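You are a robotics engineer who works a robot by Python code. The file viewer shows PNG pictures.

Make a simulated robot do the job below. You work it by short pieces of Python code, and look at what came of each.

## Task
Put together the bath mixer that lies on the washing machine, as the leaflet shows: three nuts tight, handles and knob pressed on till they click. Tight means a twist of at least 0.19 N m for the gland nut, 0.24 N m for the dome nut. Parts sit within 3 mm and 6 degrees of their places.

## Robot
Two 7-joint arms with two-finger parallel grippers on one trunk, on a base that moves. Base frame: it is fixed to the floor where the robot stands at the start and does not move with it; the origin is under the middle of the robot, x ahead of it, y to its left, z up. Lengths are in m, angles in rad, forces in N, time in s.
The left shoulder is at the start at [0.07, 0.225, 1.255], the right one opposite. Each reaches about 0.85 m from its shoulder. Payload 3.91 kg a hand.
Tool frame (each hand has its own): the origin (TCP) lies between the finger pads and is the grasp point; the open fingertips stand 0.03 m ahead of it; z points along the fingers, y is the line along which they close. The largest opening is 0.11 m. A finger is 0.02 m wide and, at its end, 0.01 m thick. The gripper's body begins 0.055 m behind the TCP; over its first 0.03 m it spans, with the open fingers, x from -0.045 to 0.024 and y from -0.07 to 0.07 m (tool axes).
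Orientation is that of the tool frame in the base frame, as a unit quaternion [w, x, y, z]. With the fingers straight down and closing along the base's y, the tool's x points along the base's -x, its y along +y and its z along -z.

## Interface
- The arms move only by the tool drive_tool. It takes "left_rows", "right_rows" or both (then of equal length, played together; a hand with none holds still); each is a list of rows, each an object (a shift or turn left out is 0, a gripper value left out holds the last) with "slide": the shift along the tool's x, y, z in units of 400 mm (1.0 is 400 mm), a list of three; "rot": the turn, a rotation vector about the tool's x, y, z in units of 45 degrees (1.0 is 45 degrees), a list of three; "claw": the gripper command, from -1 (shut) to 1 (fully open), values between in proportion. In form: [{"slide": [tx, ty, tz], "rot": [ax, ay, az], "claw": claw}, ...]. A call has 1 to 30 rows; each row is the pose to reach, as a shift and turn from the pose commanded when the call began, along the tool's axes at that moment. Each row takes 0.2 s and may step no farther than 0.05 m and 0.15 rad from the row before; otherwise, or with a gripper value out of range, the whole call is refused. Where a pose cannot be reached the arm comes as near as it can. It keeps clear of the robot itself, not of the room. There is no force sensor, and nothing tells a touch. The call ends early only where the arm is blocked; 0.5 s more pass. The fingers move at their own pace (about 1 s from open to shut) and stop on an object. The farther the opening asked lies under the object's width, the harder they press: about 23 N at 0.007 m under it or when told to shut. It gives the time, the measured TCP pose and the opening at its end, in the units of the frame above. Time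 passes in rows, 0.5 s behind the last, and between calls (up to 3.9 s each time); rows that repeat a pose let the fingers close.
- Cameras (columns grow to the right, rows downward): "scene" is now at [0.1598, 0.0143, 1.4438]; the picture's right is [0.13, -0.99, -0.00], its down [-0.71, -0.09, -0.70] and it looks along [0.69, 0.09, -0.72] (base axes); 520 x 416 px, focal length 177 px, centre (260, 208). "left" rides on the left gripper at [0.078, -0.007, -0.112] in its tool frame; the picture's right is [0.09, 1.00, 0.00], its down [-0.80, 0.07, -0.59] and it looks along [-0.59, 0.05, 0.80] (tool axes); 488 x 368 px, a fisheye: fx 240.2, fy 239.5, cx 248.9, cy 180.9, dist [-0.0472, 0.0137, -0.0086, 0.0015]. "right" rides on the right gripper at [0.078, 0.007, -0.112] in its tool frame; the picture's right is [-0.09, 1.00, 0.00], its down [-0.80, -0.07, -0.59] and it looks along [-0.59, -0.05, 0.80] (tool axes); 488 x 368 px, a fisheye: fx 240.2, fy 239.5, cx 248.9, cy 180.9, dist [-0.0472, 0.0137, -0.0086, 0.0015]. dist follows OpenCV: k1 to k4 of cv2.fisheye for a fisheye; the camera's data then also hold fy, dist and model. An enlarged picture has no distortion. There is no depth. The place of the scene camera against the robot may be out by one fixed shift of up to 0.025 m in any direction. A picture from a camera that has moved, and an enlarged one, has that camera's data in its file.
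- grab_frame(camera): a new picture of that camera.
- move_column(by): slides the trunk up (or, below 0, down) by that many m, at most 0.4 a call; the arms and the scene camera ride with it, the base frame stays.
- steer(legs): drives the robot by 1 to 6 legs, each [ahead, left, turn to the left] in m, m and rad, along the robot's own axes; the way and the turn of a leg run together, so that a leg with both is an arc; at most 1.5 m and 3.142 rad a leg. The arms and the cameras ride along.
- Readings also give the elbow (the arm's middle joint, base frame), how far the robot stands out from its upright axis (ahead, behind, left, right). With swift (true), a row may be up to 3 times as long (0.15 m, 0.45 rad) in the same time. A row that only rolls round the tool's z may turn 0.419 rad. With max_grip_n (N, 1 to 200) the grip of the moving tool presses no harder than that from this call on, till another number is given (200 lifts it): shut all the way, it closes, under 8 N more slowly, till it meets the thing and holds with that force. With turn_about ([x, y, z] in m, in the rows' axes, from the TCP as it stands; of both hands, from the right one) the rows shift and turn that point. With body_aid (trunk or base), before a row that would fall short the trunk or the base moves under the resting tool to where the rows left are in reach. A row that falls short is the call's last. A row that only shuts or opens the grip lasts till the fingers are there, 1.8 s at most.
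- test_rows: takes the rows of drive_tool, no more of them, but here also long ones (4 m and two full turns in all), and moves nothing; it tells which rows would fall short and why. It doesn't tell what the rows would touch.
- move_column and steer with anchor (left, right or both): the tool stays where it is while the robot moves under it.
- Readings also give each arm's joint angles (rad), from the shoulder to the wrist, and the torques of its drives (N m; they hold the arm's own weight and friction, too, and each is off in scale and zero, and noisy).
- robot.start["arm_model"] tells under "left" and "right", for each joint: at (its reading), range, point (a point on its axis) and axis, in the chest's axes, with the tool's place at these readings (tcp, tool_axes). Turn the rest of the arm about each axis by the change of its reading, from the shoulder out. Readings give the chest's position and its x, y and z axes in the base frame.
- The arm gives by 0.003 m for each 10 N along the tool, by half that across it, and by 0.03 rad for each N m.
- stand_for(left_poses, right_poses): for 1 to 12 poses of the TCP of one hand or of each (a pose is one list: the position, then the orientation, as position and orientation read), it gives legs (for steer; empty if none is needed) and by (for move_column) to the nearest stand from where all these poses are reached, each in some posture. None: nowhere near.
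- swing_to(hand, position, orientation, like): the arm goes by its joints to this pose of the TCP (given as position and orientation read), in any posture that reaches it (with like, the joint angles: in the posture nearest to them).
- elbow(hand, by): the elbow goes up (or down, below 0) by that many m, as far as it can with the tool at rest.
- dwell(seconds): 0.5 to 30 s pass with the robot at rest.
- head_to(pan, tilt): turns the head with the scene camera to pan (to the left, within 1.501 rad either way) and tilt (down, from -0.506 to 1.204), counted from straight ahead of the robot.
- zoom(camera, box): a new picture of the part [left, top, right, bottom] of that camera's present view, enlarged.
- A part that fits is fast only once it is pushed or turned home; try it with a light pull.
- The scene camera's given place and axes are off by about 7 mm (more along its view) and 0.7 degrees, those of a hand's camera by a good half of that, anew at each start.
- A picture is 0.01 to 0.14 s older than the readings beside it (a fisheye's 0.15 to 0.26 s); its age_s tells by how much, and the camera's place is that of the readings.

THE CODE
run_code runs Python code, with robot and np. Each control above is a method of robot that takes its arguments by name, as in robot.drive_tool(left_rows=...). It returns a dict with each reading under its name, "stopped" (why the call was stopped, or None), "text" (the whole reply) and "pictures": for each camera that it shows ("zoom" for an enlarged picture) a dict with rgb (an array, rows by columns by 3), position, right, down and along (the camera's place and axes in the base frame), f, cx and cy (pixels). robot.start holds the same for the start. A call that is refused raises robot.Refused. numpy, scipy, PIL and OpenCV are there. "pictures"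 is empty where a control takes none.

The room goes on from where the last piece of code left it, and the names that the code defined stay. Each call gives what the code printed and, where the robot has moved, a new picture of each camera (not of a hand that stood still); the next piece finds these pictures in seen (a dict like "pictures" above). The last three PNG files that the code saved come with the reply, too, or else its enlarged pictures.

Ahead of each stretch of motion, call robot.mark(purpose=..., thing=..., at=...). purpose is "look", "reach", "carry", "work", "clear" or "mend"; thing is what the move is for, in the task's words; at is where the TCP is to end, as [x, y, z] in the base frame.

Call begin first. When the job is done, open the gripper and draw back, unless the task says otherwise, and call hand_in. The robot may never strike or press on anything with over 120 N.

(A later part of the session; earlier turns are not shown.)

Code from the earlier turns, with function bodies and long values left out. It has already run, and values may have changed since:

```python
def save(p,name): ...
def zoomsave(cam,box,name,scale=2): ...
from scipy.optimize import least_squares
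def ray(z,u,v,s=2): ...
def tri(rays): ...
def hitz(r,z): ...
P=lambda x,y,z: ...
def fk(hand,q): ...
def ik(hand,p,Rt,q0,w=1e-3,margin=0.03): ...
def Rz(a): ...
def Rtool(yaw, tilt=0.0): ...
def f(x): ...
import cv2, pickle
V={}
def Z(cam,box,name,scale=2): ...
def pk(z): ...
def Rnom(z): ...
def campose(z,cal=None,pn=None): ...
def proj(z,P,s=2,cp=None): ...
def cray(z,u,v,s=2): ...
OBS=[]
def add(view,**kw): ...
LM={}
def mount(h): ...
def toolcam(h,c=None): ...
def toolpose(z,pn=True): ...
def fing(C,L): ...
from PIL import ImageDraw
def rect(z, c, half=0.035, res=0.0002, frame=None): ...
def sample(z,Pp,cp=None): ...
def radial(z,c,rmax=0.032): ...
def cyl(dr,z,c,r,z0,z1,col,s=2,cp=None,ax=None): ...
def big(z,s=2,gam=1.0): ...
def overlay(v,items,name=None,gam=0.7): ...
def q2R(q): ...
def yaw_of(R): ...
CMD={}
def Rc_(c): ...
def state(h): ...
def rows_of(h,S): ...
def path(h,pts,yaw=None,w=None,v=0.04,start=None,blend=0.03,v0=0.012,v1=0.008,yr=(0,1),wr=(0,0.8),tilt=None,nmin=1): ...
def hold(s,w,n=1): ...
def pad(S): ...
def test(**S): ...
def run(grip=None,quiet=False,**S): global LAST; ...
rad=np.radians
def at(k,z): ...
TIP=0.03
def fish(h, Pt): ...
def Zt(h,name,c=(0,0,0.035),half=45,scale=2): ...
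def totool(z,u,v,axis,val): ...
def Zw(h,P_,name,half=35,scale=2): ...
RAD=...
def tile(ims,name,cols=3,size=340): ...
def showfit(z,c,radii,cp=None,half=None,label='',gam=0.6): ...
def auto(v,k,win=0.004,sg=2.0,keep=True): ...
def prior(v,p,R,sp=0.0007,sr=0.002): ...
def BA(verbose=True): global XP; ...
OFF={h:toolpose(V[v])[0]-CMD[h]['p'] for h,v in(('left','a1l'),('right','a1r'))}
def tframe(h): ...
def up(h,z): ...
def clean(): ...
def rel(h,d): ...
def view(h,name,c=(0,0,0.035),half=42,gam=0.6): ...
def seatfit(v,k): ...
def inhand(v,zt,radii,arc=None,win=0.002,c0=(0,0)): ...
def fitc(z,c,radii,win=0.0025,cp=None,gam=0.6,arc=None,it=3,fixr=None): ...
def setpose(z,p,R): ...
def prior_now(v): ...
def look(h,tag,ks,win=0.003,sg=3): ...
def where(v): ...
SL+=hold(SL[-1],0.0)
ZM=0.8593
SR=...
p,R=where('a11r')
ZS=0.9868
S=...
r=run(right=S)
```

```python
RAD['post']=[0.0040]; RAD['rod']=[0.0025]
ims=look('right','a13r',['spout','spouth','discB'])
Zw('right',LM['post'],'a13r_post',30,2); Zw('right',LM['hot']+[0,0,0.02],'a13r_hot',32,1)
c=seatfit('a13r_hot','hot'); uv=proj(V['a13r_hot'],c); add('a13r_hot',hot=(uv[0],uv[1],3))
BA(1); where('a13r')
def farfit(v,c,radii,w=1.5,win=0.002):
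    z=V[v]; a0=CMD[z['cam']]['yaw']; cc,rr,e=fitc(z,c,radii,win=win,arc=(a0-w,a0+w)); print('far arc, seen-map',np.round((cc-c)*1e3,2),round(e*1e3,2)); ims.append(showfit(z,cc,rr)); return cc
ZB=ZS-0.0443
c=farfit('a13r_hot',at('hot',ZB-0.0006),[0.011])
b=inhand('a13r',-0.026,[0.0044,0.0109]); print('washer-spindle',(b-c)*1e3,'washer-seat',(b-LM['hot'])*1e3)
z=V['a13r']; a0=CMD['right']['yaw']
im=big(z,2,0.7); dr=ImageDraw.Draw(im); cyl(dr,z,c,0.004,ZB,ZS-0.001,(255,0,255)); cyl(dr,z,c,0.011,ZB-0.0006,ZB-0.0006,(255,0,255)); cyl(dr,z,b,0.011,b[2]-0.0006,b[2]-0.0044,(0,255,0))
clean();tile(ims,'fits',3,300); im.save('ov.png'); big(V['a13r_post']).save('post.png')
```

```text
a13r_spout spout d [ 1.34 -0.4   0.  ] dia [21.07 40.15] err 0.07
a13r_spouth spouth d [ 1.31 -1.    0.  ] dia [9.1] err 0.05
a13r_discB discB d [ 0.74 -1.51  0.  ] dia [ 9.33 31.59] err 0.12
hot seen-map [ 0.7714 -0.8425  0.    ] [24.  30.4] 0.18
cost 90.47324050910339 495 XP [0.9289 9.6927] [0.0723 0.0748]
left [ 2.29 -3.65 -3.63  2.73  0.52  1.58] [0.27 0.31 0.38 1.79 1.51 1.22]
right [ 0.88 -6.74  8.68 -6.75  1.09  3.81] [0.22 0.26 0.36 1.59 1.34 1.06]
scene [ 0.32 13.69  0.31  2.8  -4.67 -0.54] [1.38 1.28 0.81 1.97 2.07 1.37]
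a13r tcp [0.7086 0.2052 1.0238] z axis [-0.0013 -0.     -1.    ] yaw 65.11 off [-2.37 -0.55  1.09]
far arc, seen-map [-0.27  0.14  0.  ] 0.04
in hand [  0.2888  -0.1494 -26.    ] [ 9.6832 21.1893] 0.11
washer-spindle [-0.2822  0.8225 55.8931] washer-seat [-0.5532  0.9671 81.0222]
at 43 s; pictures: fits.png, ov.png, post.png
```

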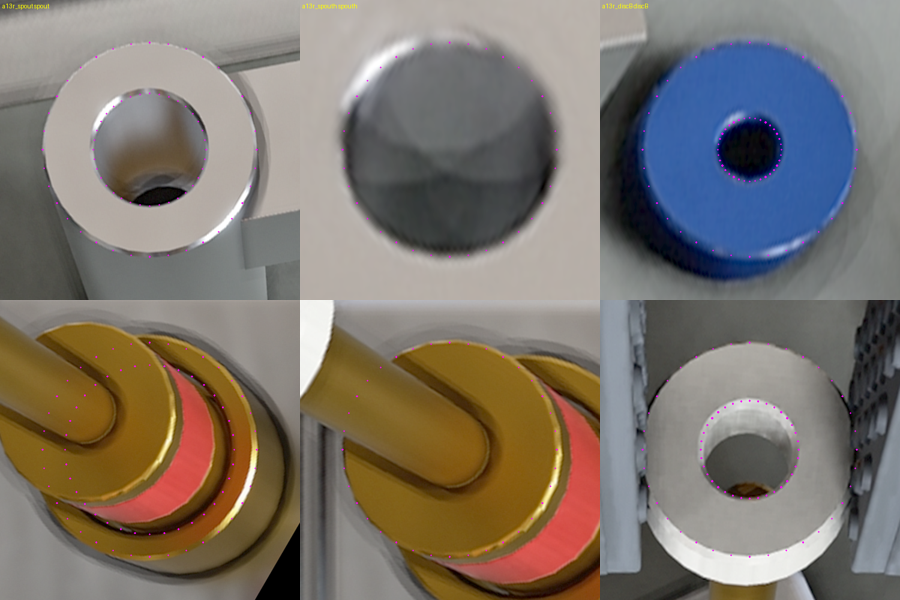

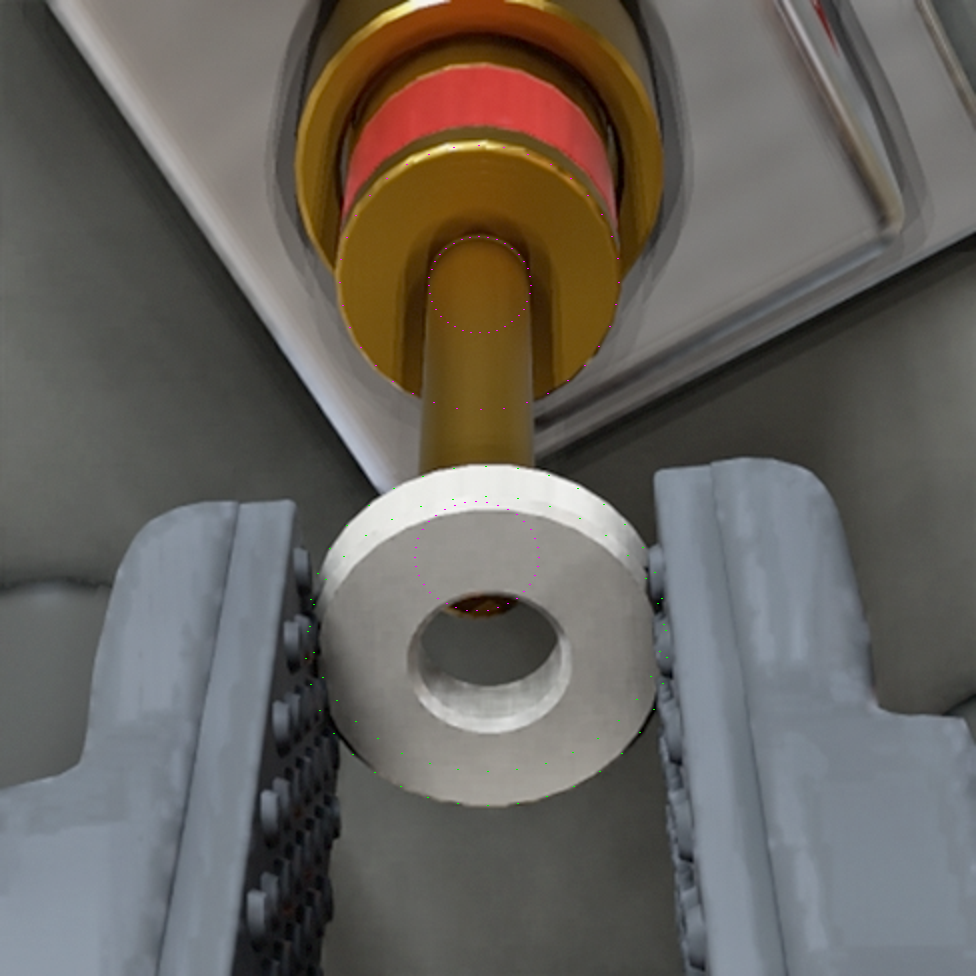

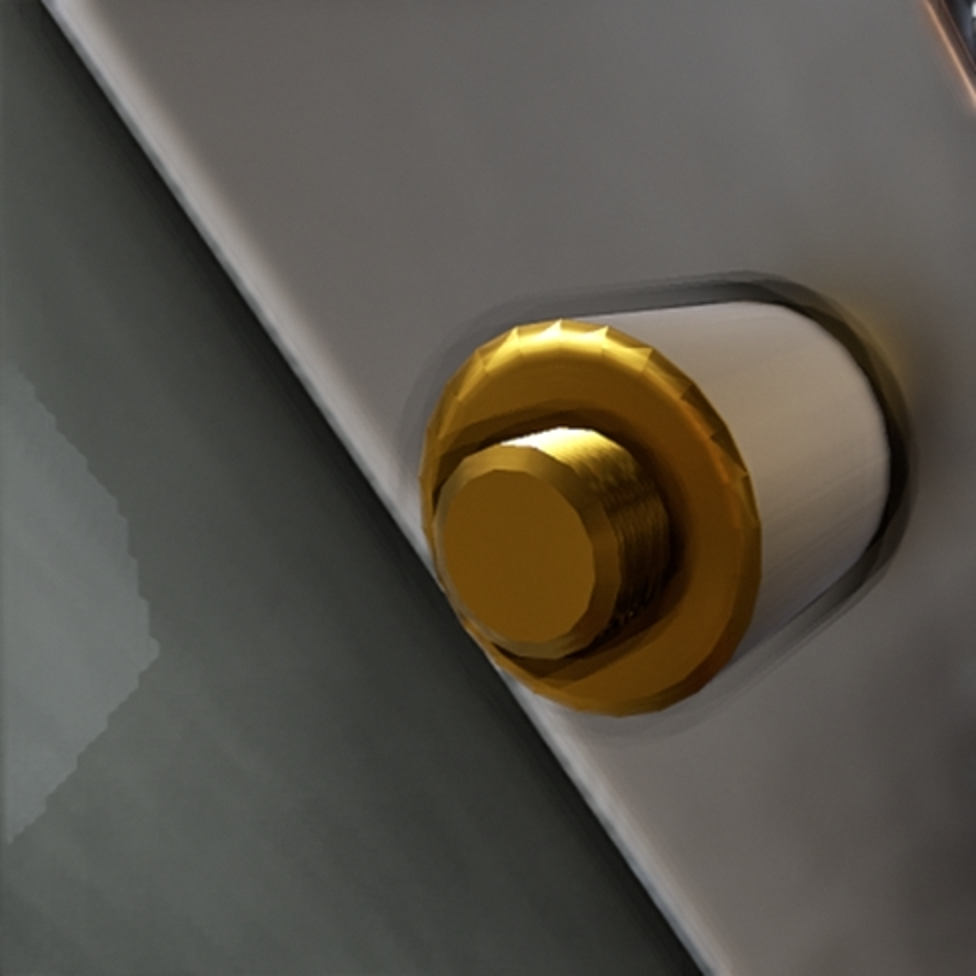

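```python
OBS[:]=[o for o in OBS if not(o[0]=='a13r_hot')]; add('a13r_post',post=(517,557,4))
RAD['ww1']=RAD['ww2']=[0.00485,0.0105]
def seq(h,steps,dxy=(0,0),start=None):
    s0=state(h) if start is None else np.array(start,float); out=[]
    for d in steps:
        s=s0.copy(); s[:3]+=np.array([dxy[0],dxy[1],-d])*1e-3; out.append(s)
    return out
S=seq('right',[2,4.5,7,10,15,23,32,40,46,49.3],(0.2,-0.35))
robot.mark(purpose='carry',thing='white washer onto the red spindle',at=[float(a) for a in S[-1][:3]])
r=run(right=S)
clean();prior_now(view('right','a14r',(0,0,0.025),50)['name']);ims=[];inhand('a14r',-0.026,[0.0105],(-1.3,1.3));
```

```text
right t 45.4 n 10 cmd [0.7112 0.2054 0.9734] yaw 65.0 dp [-2.3 -0.1  0.9] dr [-2.8  0.6  3.3] w 0.0198 
   q [1.841, -0.218, -2.105, 1.073, -1.155, 0.508, 1.934] tau [18.28, 3.64, 5.58, -3.97, 0.03, -0.25, 0.15] chest z 1.2556
in hand [  0.4737  -0.128  -26.    ] [21.] 0.1
at 45 s; pictures: scene, right, a14r.png
```

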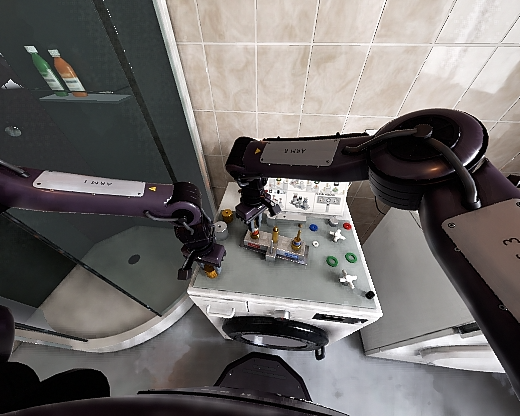

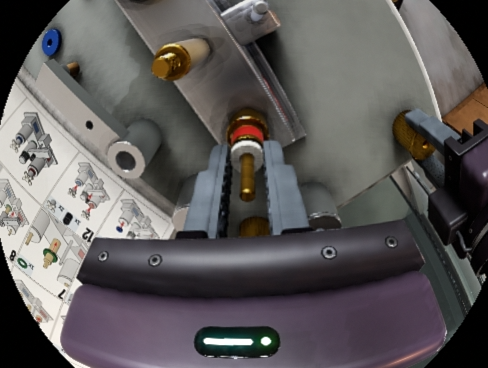

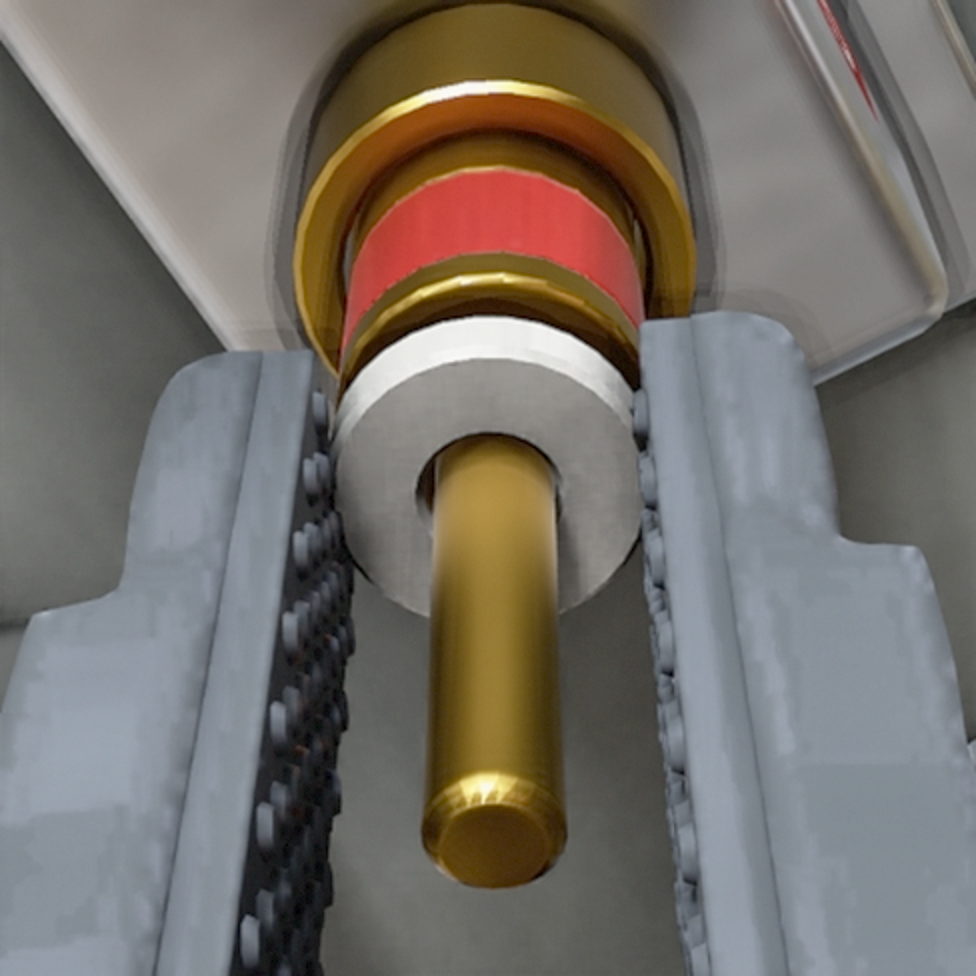

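```python
for uv in[(722,545),(757,264)]: print(hitz(cray(V['r1a'],*uv),0.864))
robot.mark(purpose='clear',thing='white washer on the red spindle',at=[float(a) for a in up('right',1.04)])
r=run(right=hold(state('right'),0.034))
S=path('right',[up('right',1.05),at('ww2',1.045)-OFF['right']*[1,1,0],at('ww2',ZM+0.011+TIP)-OFF['right']],yaw=rad(85),yr=(0.25,0.7),blend=0.025,v=0.04)
print(np.array(S)[:,:4])
robot.mark(purpose='reach',thing='second white washer',at=[float(a) for a in S[-1][:3]])
r=run(right=S)
prior_now(view('right','a15r',(0,0,0.035),50)['name'])
ims=[auto('a15r','ww2',sg=3)]+look('right','a15r',['g1','g2','discB','h2'])
BA(1);p,R=where('a15r');print(LM['ww2'],(LM['ww2']-p)*1e3)
clean();big(V['a15r']).save('a15r.png');Zw('scene',LM['post']-[0,0,0.04],'a15s',34)
```

```text
[0.75   0.0066 0.864 ]
[0.6713 0.005  0.864 ]
right t 46.1 n 1 cmd [0.7112 0.2054 0.9734] yaw 65.0 dp [-2.5 -2.6  1.8] dr [-3.8  2.3  3.3] w 0.0341 
   q [1.843, -0.216, -2.105, 1.077, -1.157, 0.508, 1.932] tau [18.82, 4.23, 5.62, -4.35, -0.04, -0.16, 0.14] chest z 1.2556
[[ 0.7112  0.2054  0.985   1.1345]
 [ 0.7112  0.2054  1.0104  1.1345]
 [ 0.7135  0.1964  1.0459  1.1345]
 [ 0.7231  0.1596  1.049   1.1514]
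 [ 0.7329  0.1223  1.0481  1.201 ]
 [ 0.7427  0.085   1.0473  1.2644]
 [ 0.7524  0.0477  1.0464  1.3332]
 [ 0.7622  0.0104  1.0456  1.3991]
 [ 0.769  -0.0155  1.0242  1.4536]
 [ 0.769  -0.0157  0.9856  1.4835]
 [ 0.769  -0.0157  0.9501  1.4835]
 [ 0.769  -0.0157  0.9239  1.4835]
 [ 0.769  -0.0157  0.9069  1.4835]
 [ 0.769  -0.0157  0.8992  1.4835]]
right t 50.1 n 14 cmd [ 0.769  -0.0157  0.8992] yaw 85.0 dp [-3.6 -1.6  0.1] dr [-5.7  0.2 -1.8] w 0.0341 
   q [1.758, 0.375, -2.183, 1.41, -1.058, 0.248, 1.306] tau [19.34, 0.6, 7.27, -2.87, -0.12, -0.13, 0.11] chest z 1.2531
a15r ww2 d [-0.5   0.77  0.  ] dia [ 8.69 21.88] err 0.06
a15r_g1 g1 d [-0.69  0.53  0.  ] dia [21.52 37.33] err 0.1
Traceback (most recent call last):
  File "code42", line 9, in <module>
    ims=[auto('a15r','ww2',sg=3)]+look('right','a15r',['g1','g2','discB','h2'])
                                  ~~~~^^^^^^^^^^^^^^^^^^^^^^^^^^^^^^^^^^^^^^^^^
  File "code33", line 11, in look
    n=tag+'_'+k; Zw(h,LM[k],n,36,1); os.remove(n+'.png')
                 ~~^^^^^^^^^^^^^^^^
  File "code21", line 33, in Zw
    return Z(h,[max(u-half,0),max(v-hv,0),min(u+half,W),min(v+hv,H)],name,scale)
  File "code10", line 4, in Z
    r=robot.zoom(camera=cam,box=[float(b) for b in box]); z=dict(r['pictures']['zoom']); z['cam']=cam; z['name']=name
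Refused: -9.189408261868294 is not a number from 0 to 368
at 50 s; pictures: scene, right, a15r.png
```

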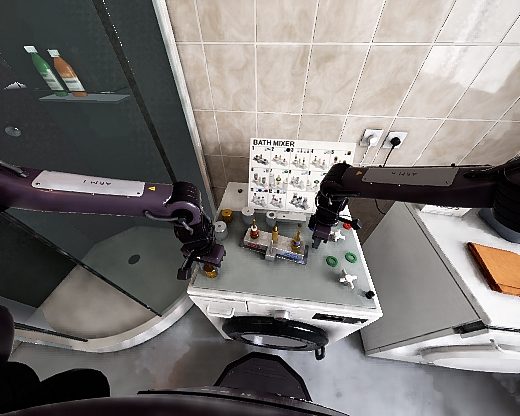

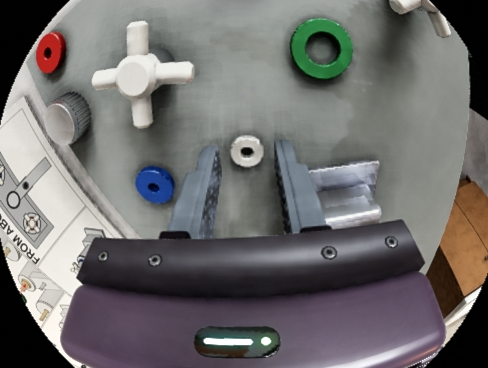

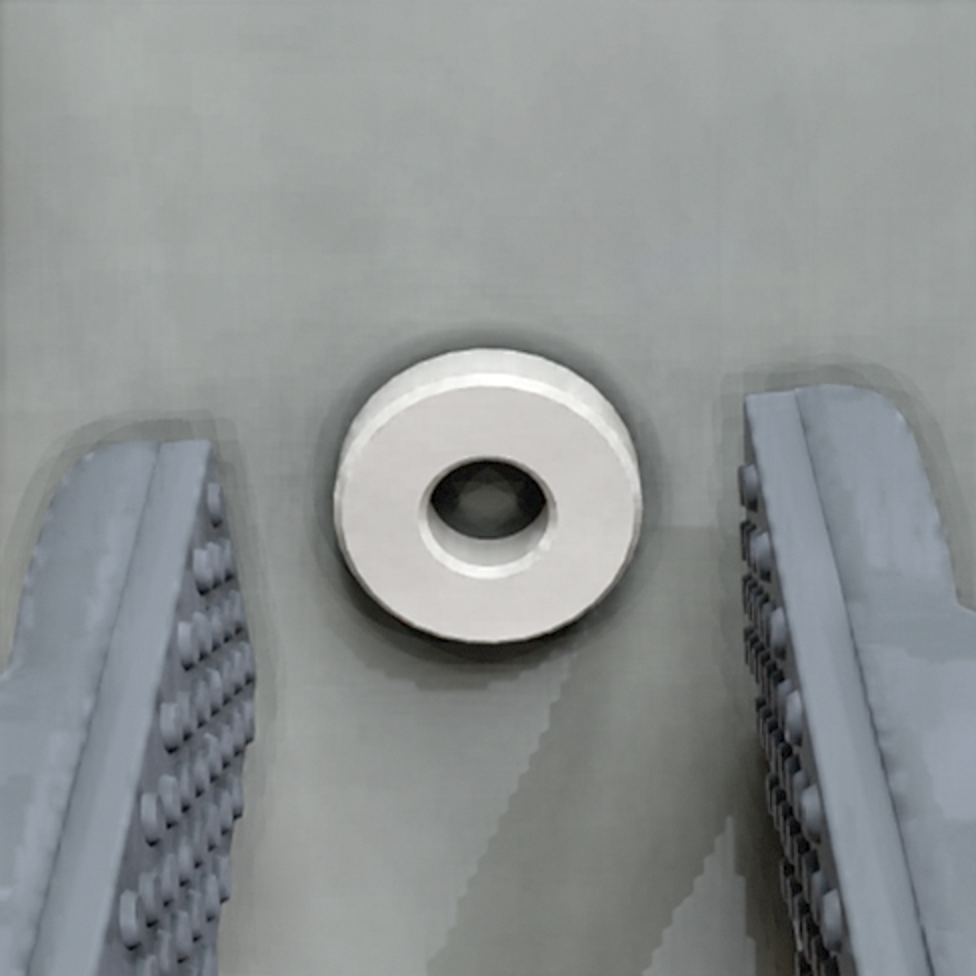

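```python
ims=look('right','a15r',['discB','h2','discR'])
BA(1);p,R=where('a15r');d=(LM['ww2']-p)*1e3;print(LM['ww2'],d)
assert np.abs(d[:2]).max()<3 and -40<d[2]<-33
S=path('right',[rel('right',[d[0],d[1],d[2]+26])],v0=0.005,v1=0.003); S+=hold(S[-1],0.0)
robot.mark(purpose='reach',thing='second white washer',at=[float(a) for a in S[-1][:3]])
r=run(right=S,grip=12)
prior_now(view('right','a16r',(0,0,0.028),40)['name']); b=inhand('a16r',-0.026,[0.00485,0.0105])
assert 0.019<r['right_width']<0.024
OFF['right']=np.array([-0.0019,-0.0010,0.0011])
S=path('right',[up('right',1.045),at('cold',1.05)-OFF['right']*[1,1,0],at('cold',ZS+0.005+0.031)-OFF['right']],blend=0.022,v=0.04)
print(np.array(S)[:,:3])
robot.mark(purpose='carry',thing='white washer to the blue spindle',at=[float(a) for a in S[-1][:3]])
r=run(right=S)
clean();prior_now(view('right','a17r',(0,0,0.045),45)['name']);Zw('scene',LM['post']-[0,0,0.02],'a17s',36)
```

```text
a15r_discB discB d [-0.55  1.06  0.  ] dia [ 8.98 32.12] err 0.05
a15r_h2 h2 d [-0.22  0.48  0.  ] dia [17.91] err 0.03
a15r_discR discR d [-1.2   0.78  0.  ] dia [ 8.8  31.68] err 0.07
cost 95.90937994435993 517 XP [0.9352 9.6949] [0.0719 0.0744]
left [ 2.3  -3.58 -3.66  3.1   0.42  1.67] [0.27 0.31 0.38 1.78 1.5  1.22]
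right [ 0.89 -6.65  8.65 -6.15  1.05  3.72] [0.22 0.25 0.35 1.51 1.31 1.06]
scene [ 0.39 13.23  0.3   2.13 -4.78 -0.42] [1.33 1.25 0.81 1.93 2.   1.37]
a15r tcp [ 0.7669 -0.0174  0.8996] z axis [ 0.0008 -0.0023 -1.    ] yaw 84.92 off [-2.09 -1.68  0.43]
[ 0.7671 -0.0168  0.8643] [  0.2099   0.6203 -35.3119]
right t 52.1 n 4 cmd [ 0.7692 -0.0151  0.8899] yaw 85.0 dp [-2.1 -1.6  0.6] dr [-1.2  4.3 -1.8] w 0.0201 
   q [1.735, 0.37, -2.185, 1.389, -1.045, 0.246, 1.297] tau [19.65, 1.78, 6.82, -2.45, -0.03, -0.15, 0.12] chest z 1.2531
in hand [  0.4705   0.0364 -26.    ] [ 9.6849 21.1084] 0.1
[[ 0.7692 -0.0151  0.9006]
 [ 0.7692 -0.0151  0.9243]
 [ 0.7692 -0.0151  0.9601]
 [ 0.7692 -0.0151  0.996 ]
 [ 0.7685 -0.0142  1.0317]
 [ 0.7499  0.0084  1.0467]
 [ 0.7291  0.0339  1.0485]
 [ 0.7145  0.0516  1.0435]
 [ 0.7115  0.0554  1.0289]
 [ 0.7114  0.0554  1.0217]]
right t 54.6 n 10 cmd [0.7114 0.0554 1.0217] yaw 85.0 dp [-1.7  0.6  1.7] dr [-1.2  4.3 -1.8] w 0.0198 
   q [2.0, 0.295, -2.044, 1.609, -1.213, 0.396, 1.548] tau [18.38, 2.46, 7.7, -3.15, -0.04, -0.29, 0.13] chest z 1.2554
at 55 s; pictures: scene, right, a17r.png, a17s.png
```

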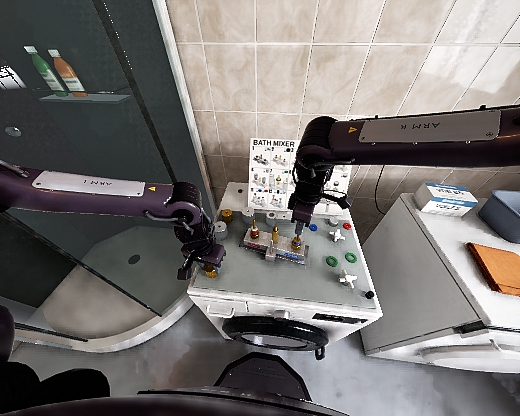

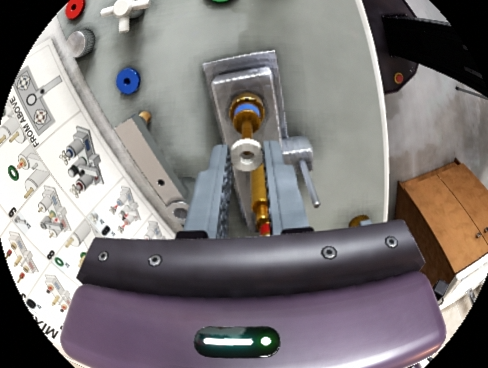

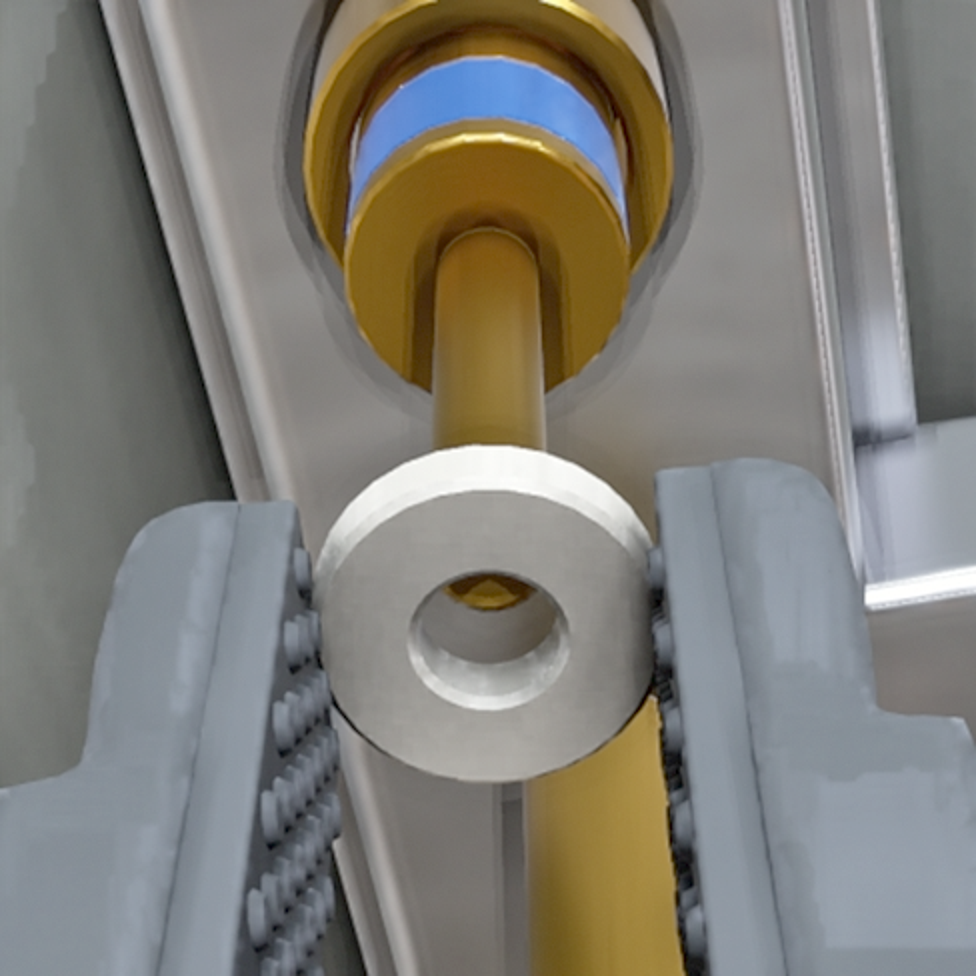

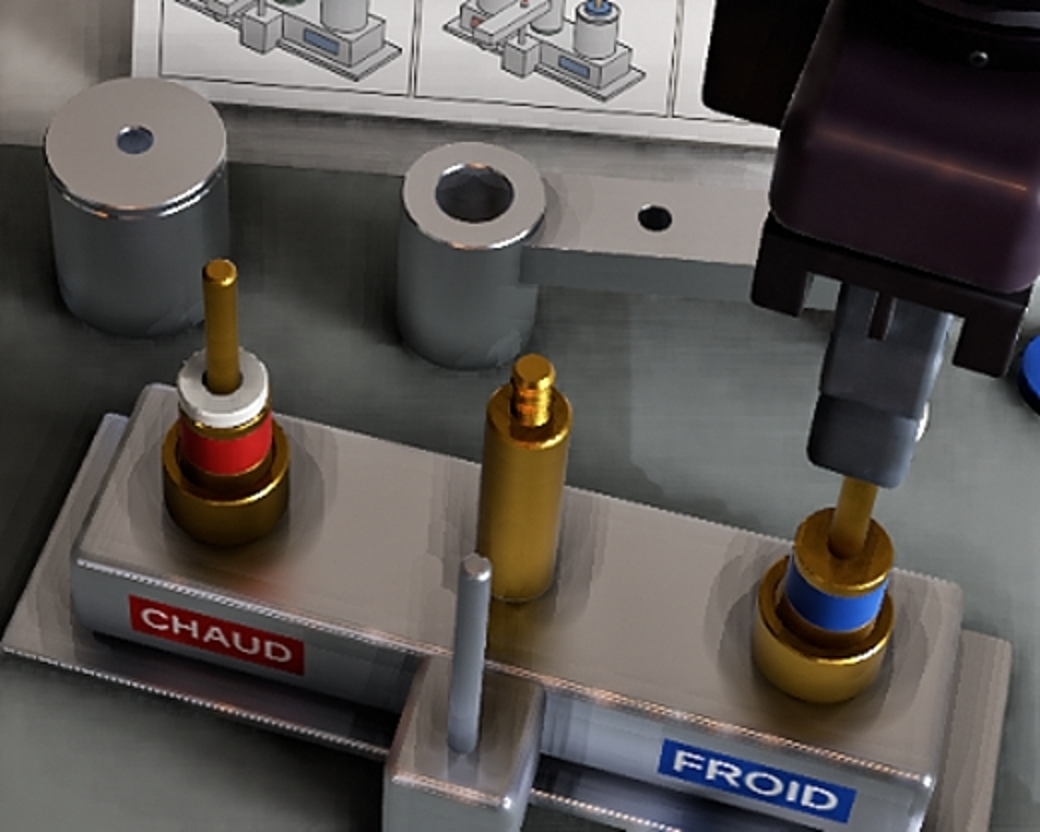

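```python
ims=look('right','a17r',['spouth','discB'])
Zw('right',LM['cold']+[0,0,0.02],'a17r_cold',32,1)
Zw('right',LM['rod'],'a17r_rod',30,1)
for v in('a12r','a13r','a14r','a16r','a17r'):
    print(v,end=' '); inhand(v,-0.026,[0.00485,0.0105],win=0.003)
c=farfit('a17r_cold',at('cold',ZB-0.0006),[0.011]); where('a17r')
clean();tile(ims,'fits',4,260);big(V['a16r']).save('a16r.png')
```

```text
a17r_spouth spouth d [0.68 0.63 0.  ] dia [9.01] err 0.05
a17r_discB discB d [1.17 0.26 0.  ] dia [ 9.2  31.69] err 0.1
a12r in hand [  0.4171  -0.049  -26.    ] [ 9.6855 20.9821] 0.1
a13r in hand [  0.3411   0.0192 -26.    ] [ 9.9872 20.9646] 0.06
a14r in hand [  0.2693   0.0367 -26.    ] [ 9.9634 20.9193] 0.06
a16r in hand [  0.4713   0.0388 -26.    ] [ 9.6958 21.1134] 0.09
a17r in hand [ -1.2047   0.1477 -26.    ] [ 9.8025 20.5296] 0.03
far arc, seen-map [ 0.04 -0.65  0.  ] 0.08
a17r tcp [0.7096 0.055  1.023 ] z axis [-0. -0. -1.] yaw 85.0 off [-1.83 -0.36  1.34]
at 55 s; pictures: fits.png, a16r.png
```

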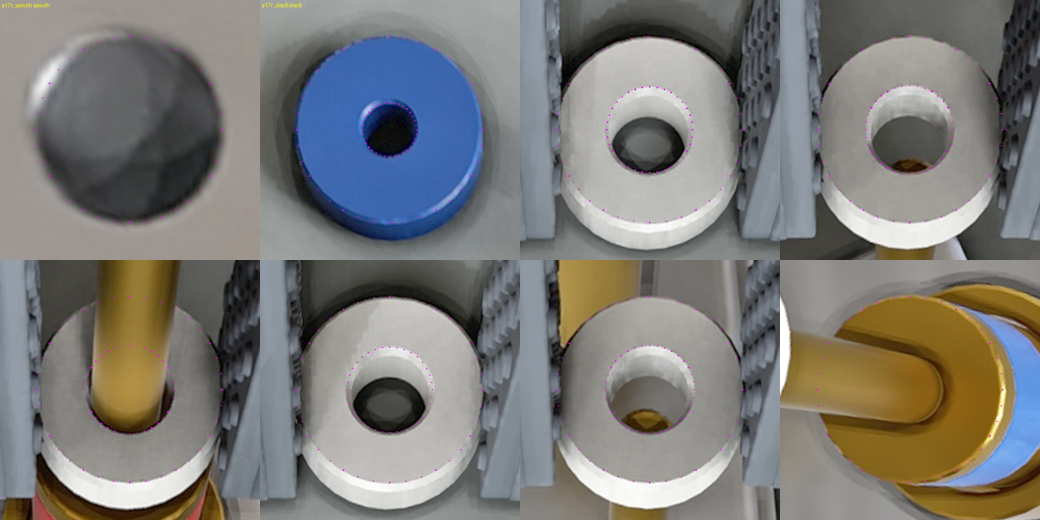

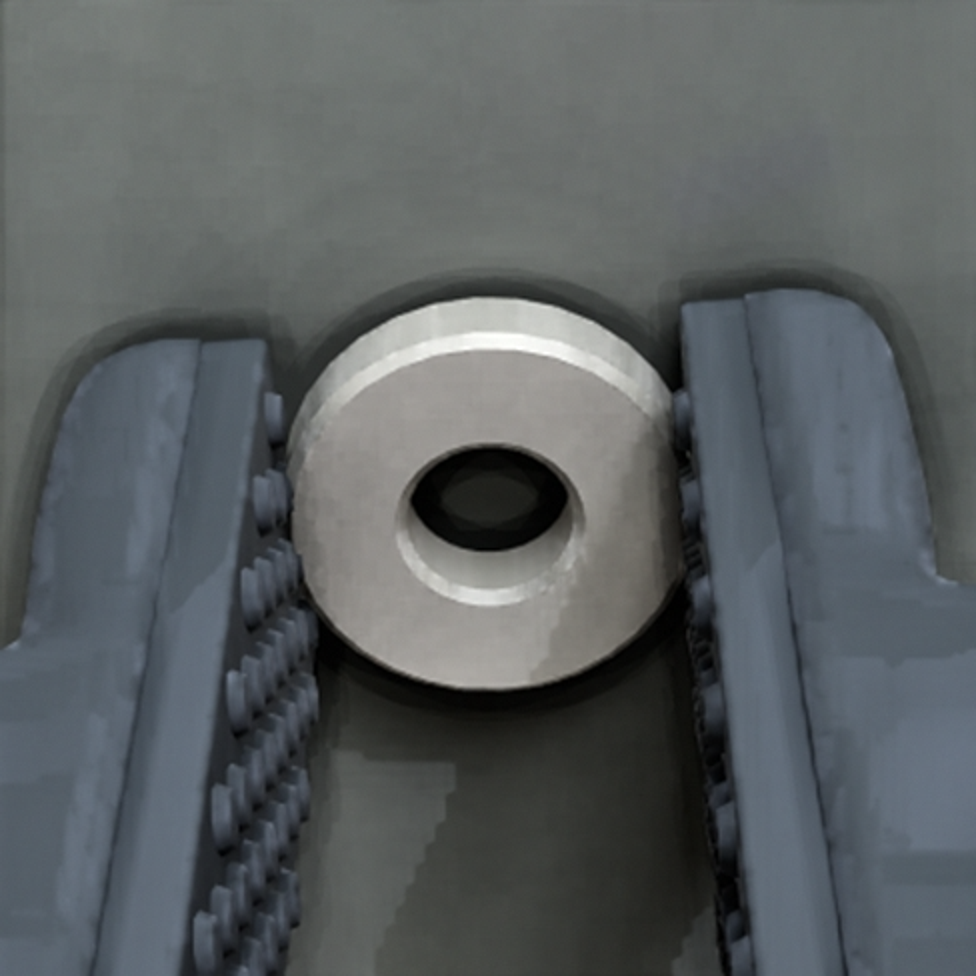

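```python
clean()
Pw=at('cold',0.994)
z=Zw('scene',Pw,'a17s2',12)
try:
    zl_=Zw('left',Pw,'a17l',25,1); big(zl_,2,0.6).save('a17l.png')
except Exception as e: print(e)
def fit3d(v,c0,radii,tilt=True):
    z=V[v];cp=tframe(z['cam']); img=cv2.GaussianBlur(np.asarray(z['rgb']).astype(np.float32).mean(2),(0,0),0.6)
    c,rr,e=fitc(z,c0,radii,cp=cp,win=0.003); pts=[]
    for j,r_ in enumerate(rr):
        for a in np.linspace(0,2*np.pi,120,endpoint=False):
            dr=np.arange(-4e-4,4e-4,2e-5); Pp=c+np.outer(r_+dr,[np.cos(a),np.sin(a),0]); uv=proj(z,Pp,1,cp).astype(np.float32)
            g=np.abs(np.gradient(cv2.remap(img,uv[None,:,0],uv[None,:,1],cv2.INTER_CUBIC)[0])); g=np.convolve(g,np.ones(3)/3,'same'); i=g.argmax()
            if 1<i<len(dr)-2 and g[i]>0.6: pts.append((j,*uv[i]))
    pts=np.array(pts); o,R=cp; D=np.c_[(pts[:,1]+.5-z['cx'])/z['f'],(pts[:,2]+.5-z['cy'])/z['f'],np.ones(len(pts))]@R.T; rs=np.array(radii)[pts[:,0].astype(int)]
    def f(x):
        n=np.array([x[3],x[4],1.]); t=((x[:3]-o)@n)/(D@n); Q=o+D*t[:,None]-x[:3]; return np.r_[(np.linalg.norm(Q,axis=1)-rs)/5e-5,x[3:]/(0.1 if tilt else 1e-5)]
    s=least_squares(f,np.r_[c,0,0],loss='cauchy',x_scale=[1e-3]*3+[1e-2]*2); print(v,np.round(s.x[:3]*1e3,2),'tilt deg',np.round(np.degrees(s.x[3:]),1),len(pts),round(s.cost,1)); return s.x
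for v in('a12r','a13r','a16r','a17r'):
    fit3d(v,[0,0,-0.026],[0.0049,0.0105]); fit3d(v,[0,0,-0.026],[0.0049,0.0105],False)
```

```text
a12r [  0.5   -0.05 -26.28] tilt deg [-0.4  1.3] 233 159.5
a12r [  0.23  -0.01 -25.8 ] tilt deg [-0.  0.] 233 171.7
a13r [ -0.57   0.13 -24.49] tilt deg [0.9 1.9] 234 157.1
a13r [ -0.02   0.09 -25.34] tilt deg [0. 0.] 234 170.3
a16r [  0.39   0.02 -26.01] tilt deg [-0.6  1.1] 225 148.2
a16r [ -0.08   0.09 -25.22] tilt deg [-0.  0.] 225 159.4
a17r [  0.05   0.07 -28.06] tilt deg [0.6 0.1] 232 177.8
a17r [  0.38   0.03 -28.61] tilt deg [0. 0.] 232 179.1
at 55 s; pictures: a17s2.png, a17l.png
```

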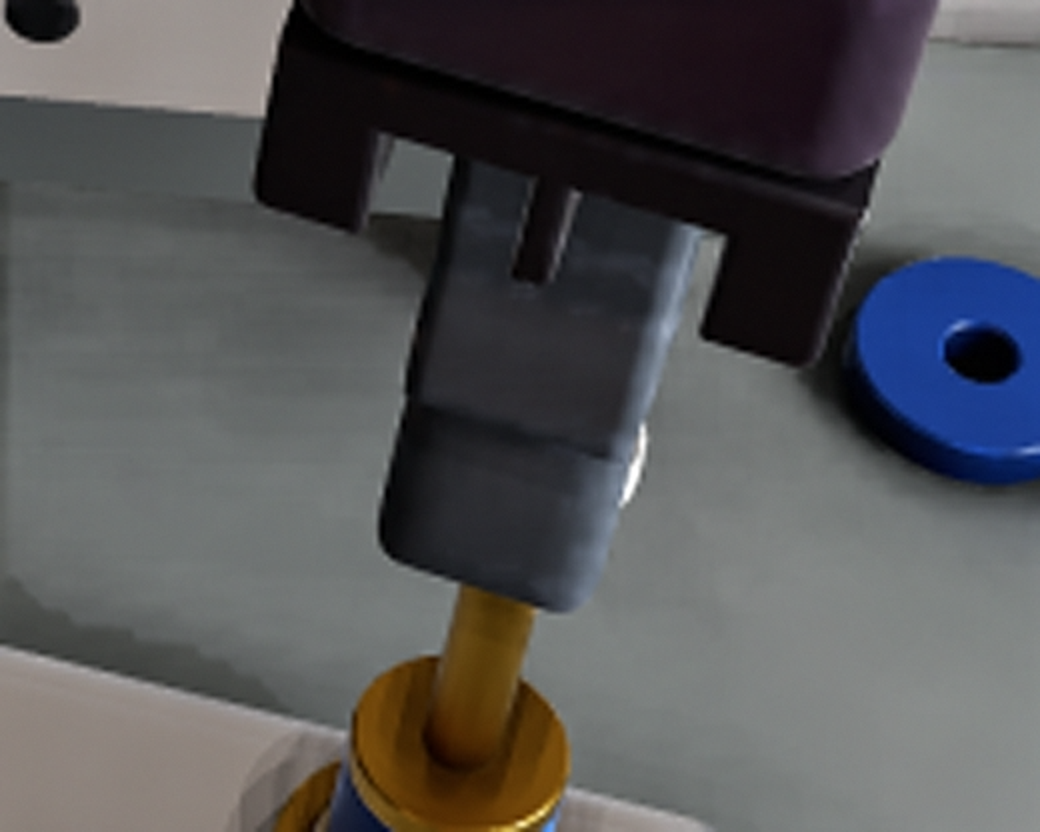

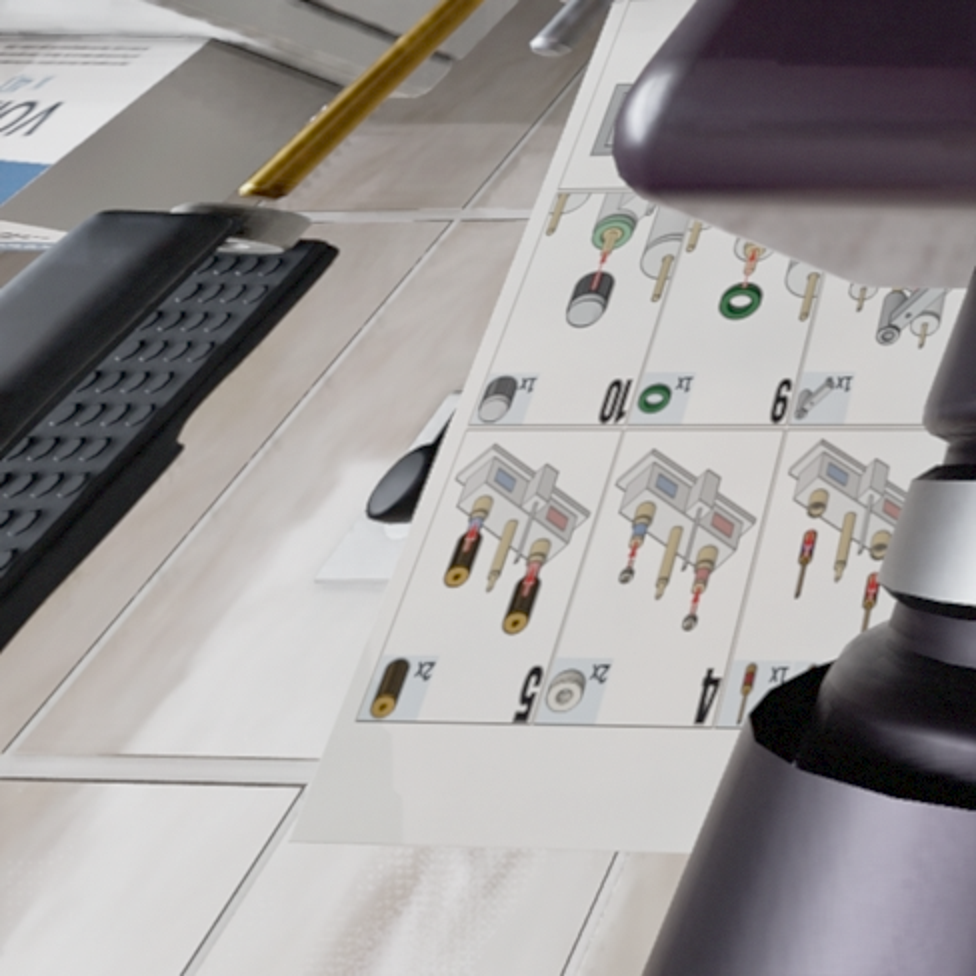

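```python
S=seq('right',[0.3,1.2,3.5,6.5,12,20,29,37,43,46.6],(-0.1,-1.3))
robot.mark(purpose='carry',thing='white washer onto the blue spindle',at=[float(a) for a in S[-1][:3]])
r=run(right=S)
clean();prior_now(view('right','a18r',(0,0,0.025),50)['name']);Zw('scene',LM['post']-[0,0,0.02],'a18s',36)
```

```text
right t 57.1 n 10 cmd [0.7113 0.0541 0.9751] yaw 85.0 dp [-2.4 -1.7  1.7] dr [-1.2  4.3 -1.8] w 0.0198 
   q [1.923, 0.284, -2.094, 1.602, -1.14, 0.325, 1.559] tau [17.39, 2.36, 7.44, -2.54, -0.08, -0.25, 0.17] chest z 1.254
at 57 s; pictures: scene, right, a18r.png, a18s.png
```

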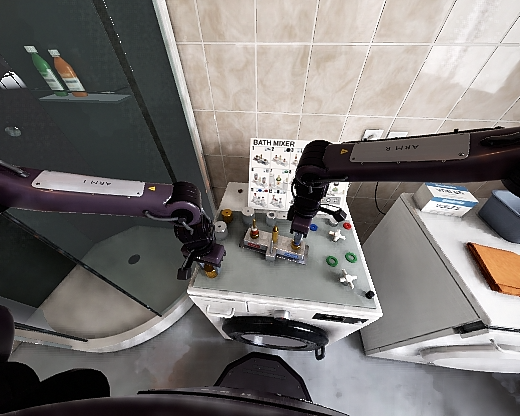

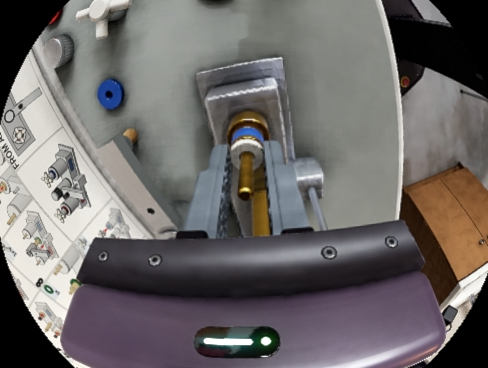

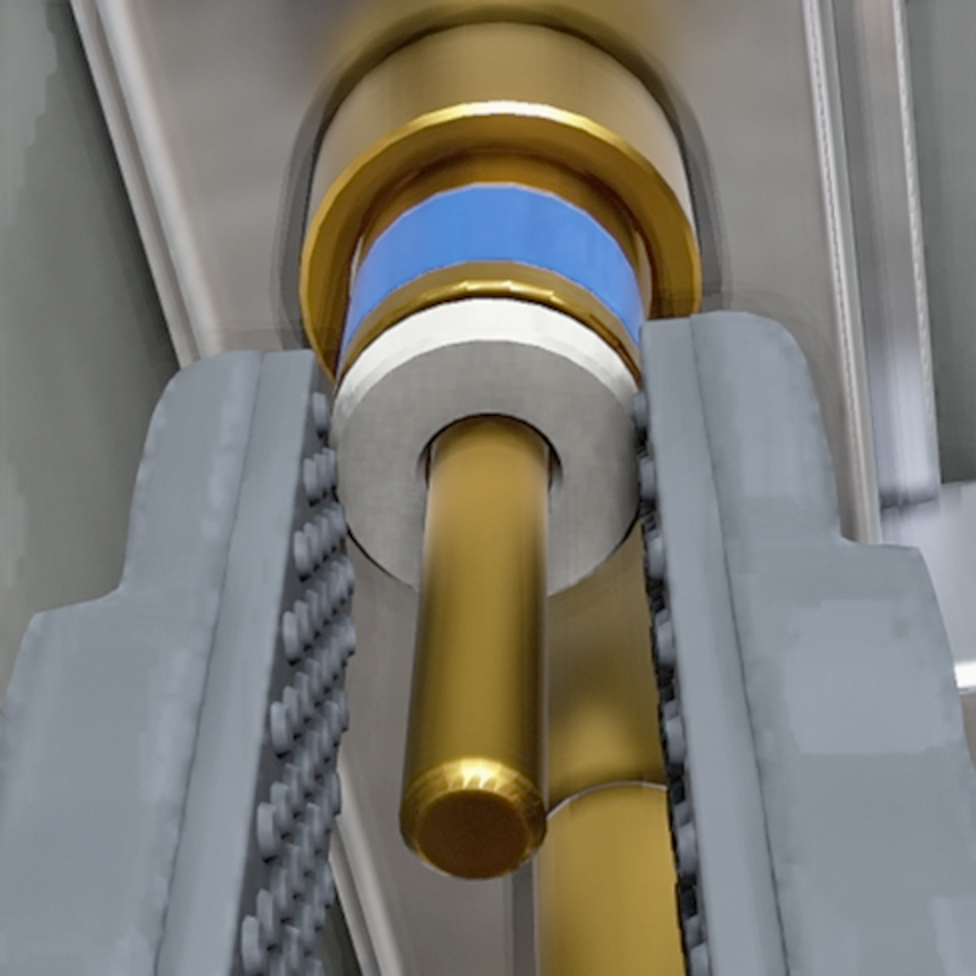

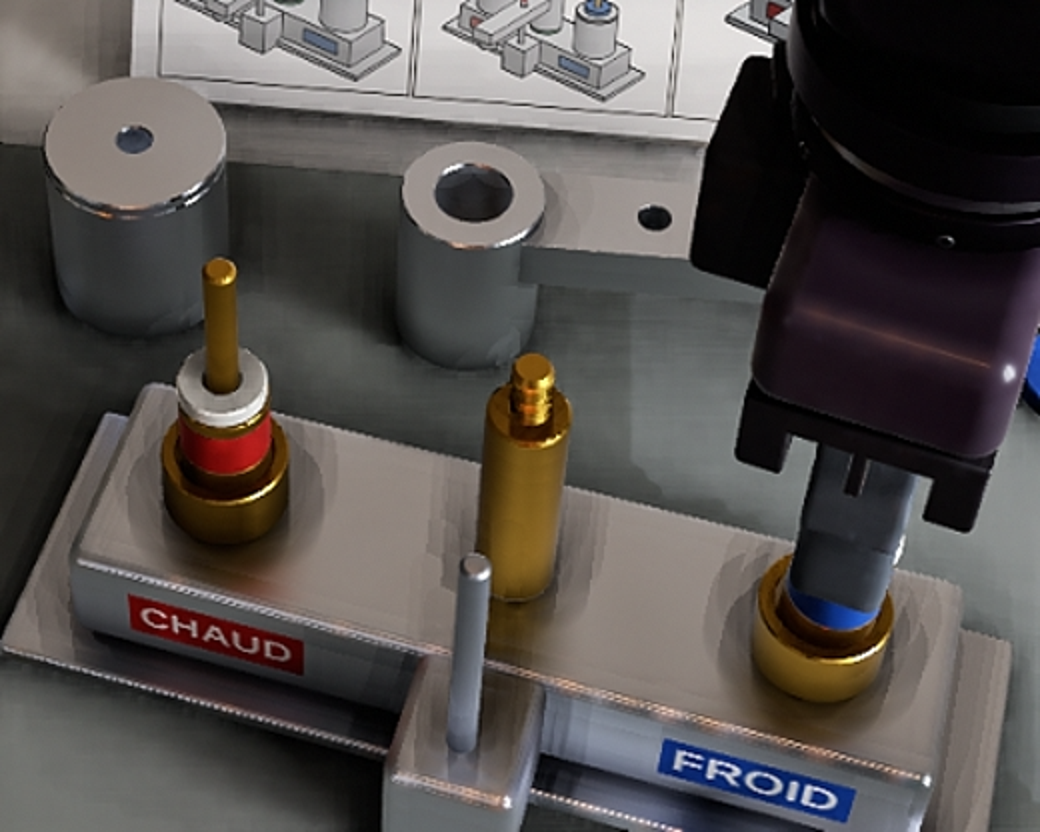

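```python
robot.mark(purpose='clear',thing='white washer on the blue spindle',at=[float(a) for a in up('right',1.04)])
r=run(right=hold(state('right'),0.036))
OFF['left']=np.array([-0.0021,-0.0003,0.0010])
NB=0.0515   # nut's lower rim under the TCP
SR=path('right',[up('right',1.05),at('g2',1.02)-OFF['right']*[1,1,0],at('g2',ZM+0.013+TIP)-OFF['right']],yaw=rad(45),w=0.05,yr=(0.25,0.75),wr=(0.3,0.7),blend=0.025,v=0.04)
SL=path('left',[up('left',1.065),at('hot',1.072)-OFF['left']*[1,1,0],at('hot',0.956+NB)-OFF['left']],yaw=rad(6),blend=0.02,v=0.035)
print(np.array(SL)[:,:3],len(SR)); test(left=SL,right=SR)
robot.mark(purpose='carry',thing='gland nut to the hot valve',at=[float(a) for a in SL[-1][:3]])
r=run(left=SL,right=SR)
clean();prior_now(view('left','a19l',(0,0,0.045),62)['name']);Zw('scene',LM['post']-[0,0,0.02],'a19s',36)
```

```text
right t 57.8 n 1 cmd [0.7113 0.0541 0.9751] yaw 85.0 dp [-2.  -1.9  2. ] dr [ 0.2  5.7 -1.8] w 0.0359 
   q [1.923, 0.283, -2.094, 1.599, -1.141, 0.326, 1.555] tau [18.24, 1.3, 7.16, -3.27, -0.05, -0.16, 0.1] chest z 1.254
[[0.5554 0.3015 0.922 ]
 [0.5554 0.3015 0.9472]
 [0.5554 0.3015 0.9807]
 [0.5554 0.3015 1.0142]
 [0.5555 0.3015 1.0476]
 [0.5752 0.2893 1.0659]
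 [0.6036 0.2716 1.0672]
 [0.6321 0.254  1.0684]
 [0.6605 0.2364 1.0697]
 [0.6889 0.2188 1.071 ]
 [0.711  0.2051 1.057 ]
 [0.7114 0.2049 1.031 ]
 [0.7114 0.2049 1.0142]
 [0.7114 0.2049 1.0065]] 13
every row is in reach
left t 61.8 n 14 cmd [0.7114 0.2049 1.0065] yaw 6.0 dp [-2.2 -1.7  0.1] dr [ 3.8  4.2 -0.7] w 0.0405 
   q [1.981, 0.305, -2.108, 1.534, -1.178, 0.401, 2.709] tau [27.24, 2.03, 9.43, -3.53, -0.03, -0.06, -0.18] chest z 1.2556
right t 61.8 n 14 cmd [ 0.7481 -0.1416  0.9012] yaw 45.0 dp [-1.5 -1.4  0.4] dr [0.3 4.5 2.3] w 0.0501 
   q [1.787, 0.766, -2.176, 1.625, -1.11, 0.129, 1.796] tau [16.58, -0.46, 7.65, -1.43, -0.05, -0.17, 0.08] chest z 1.2556
at 62 s; pictures: scene, right, left, a19l.png, a19s.png
```

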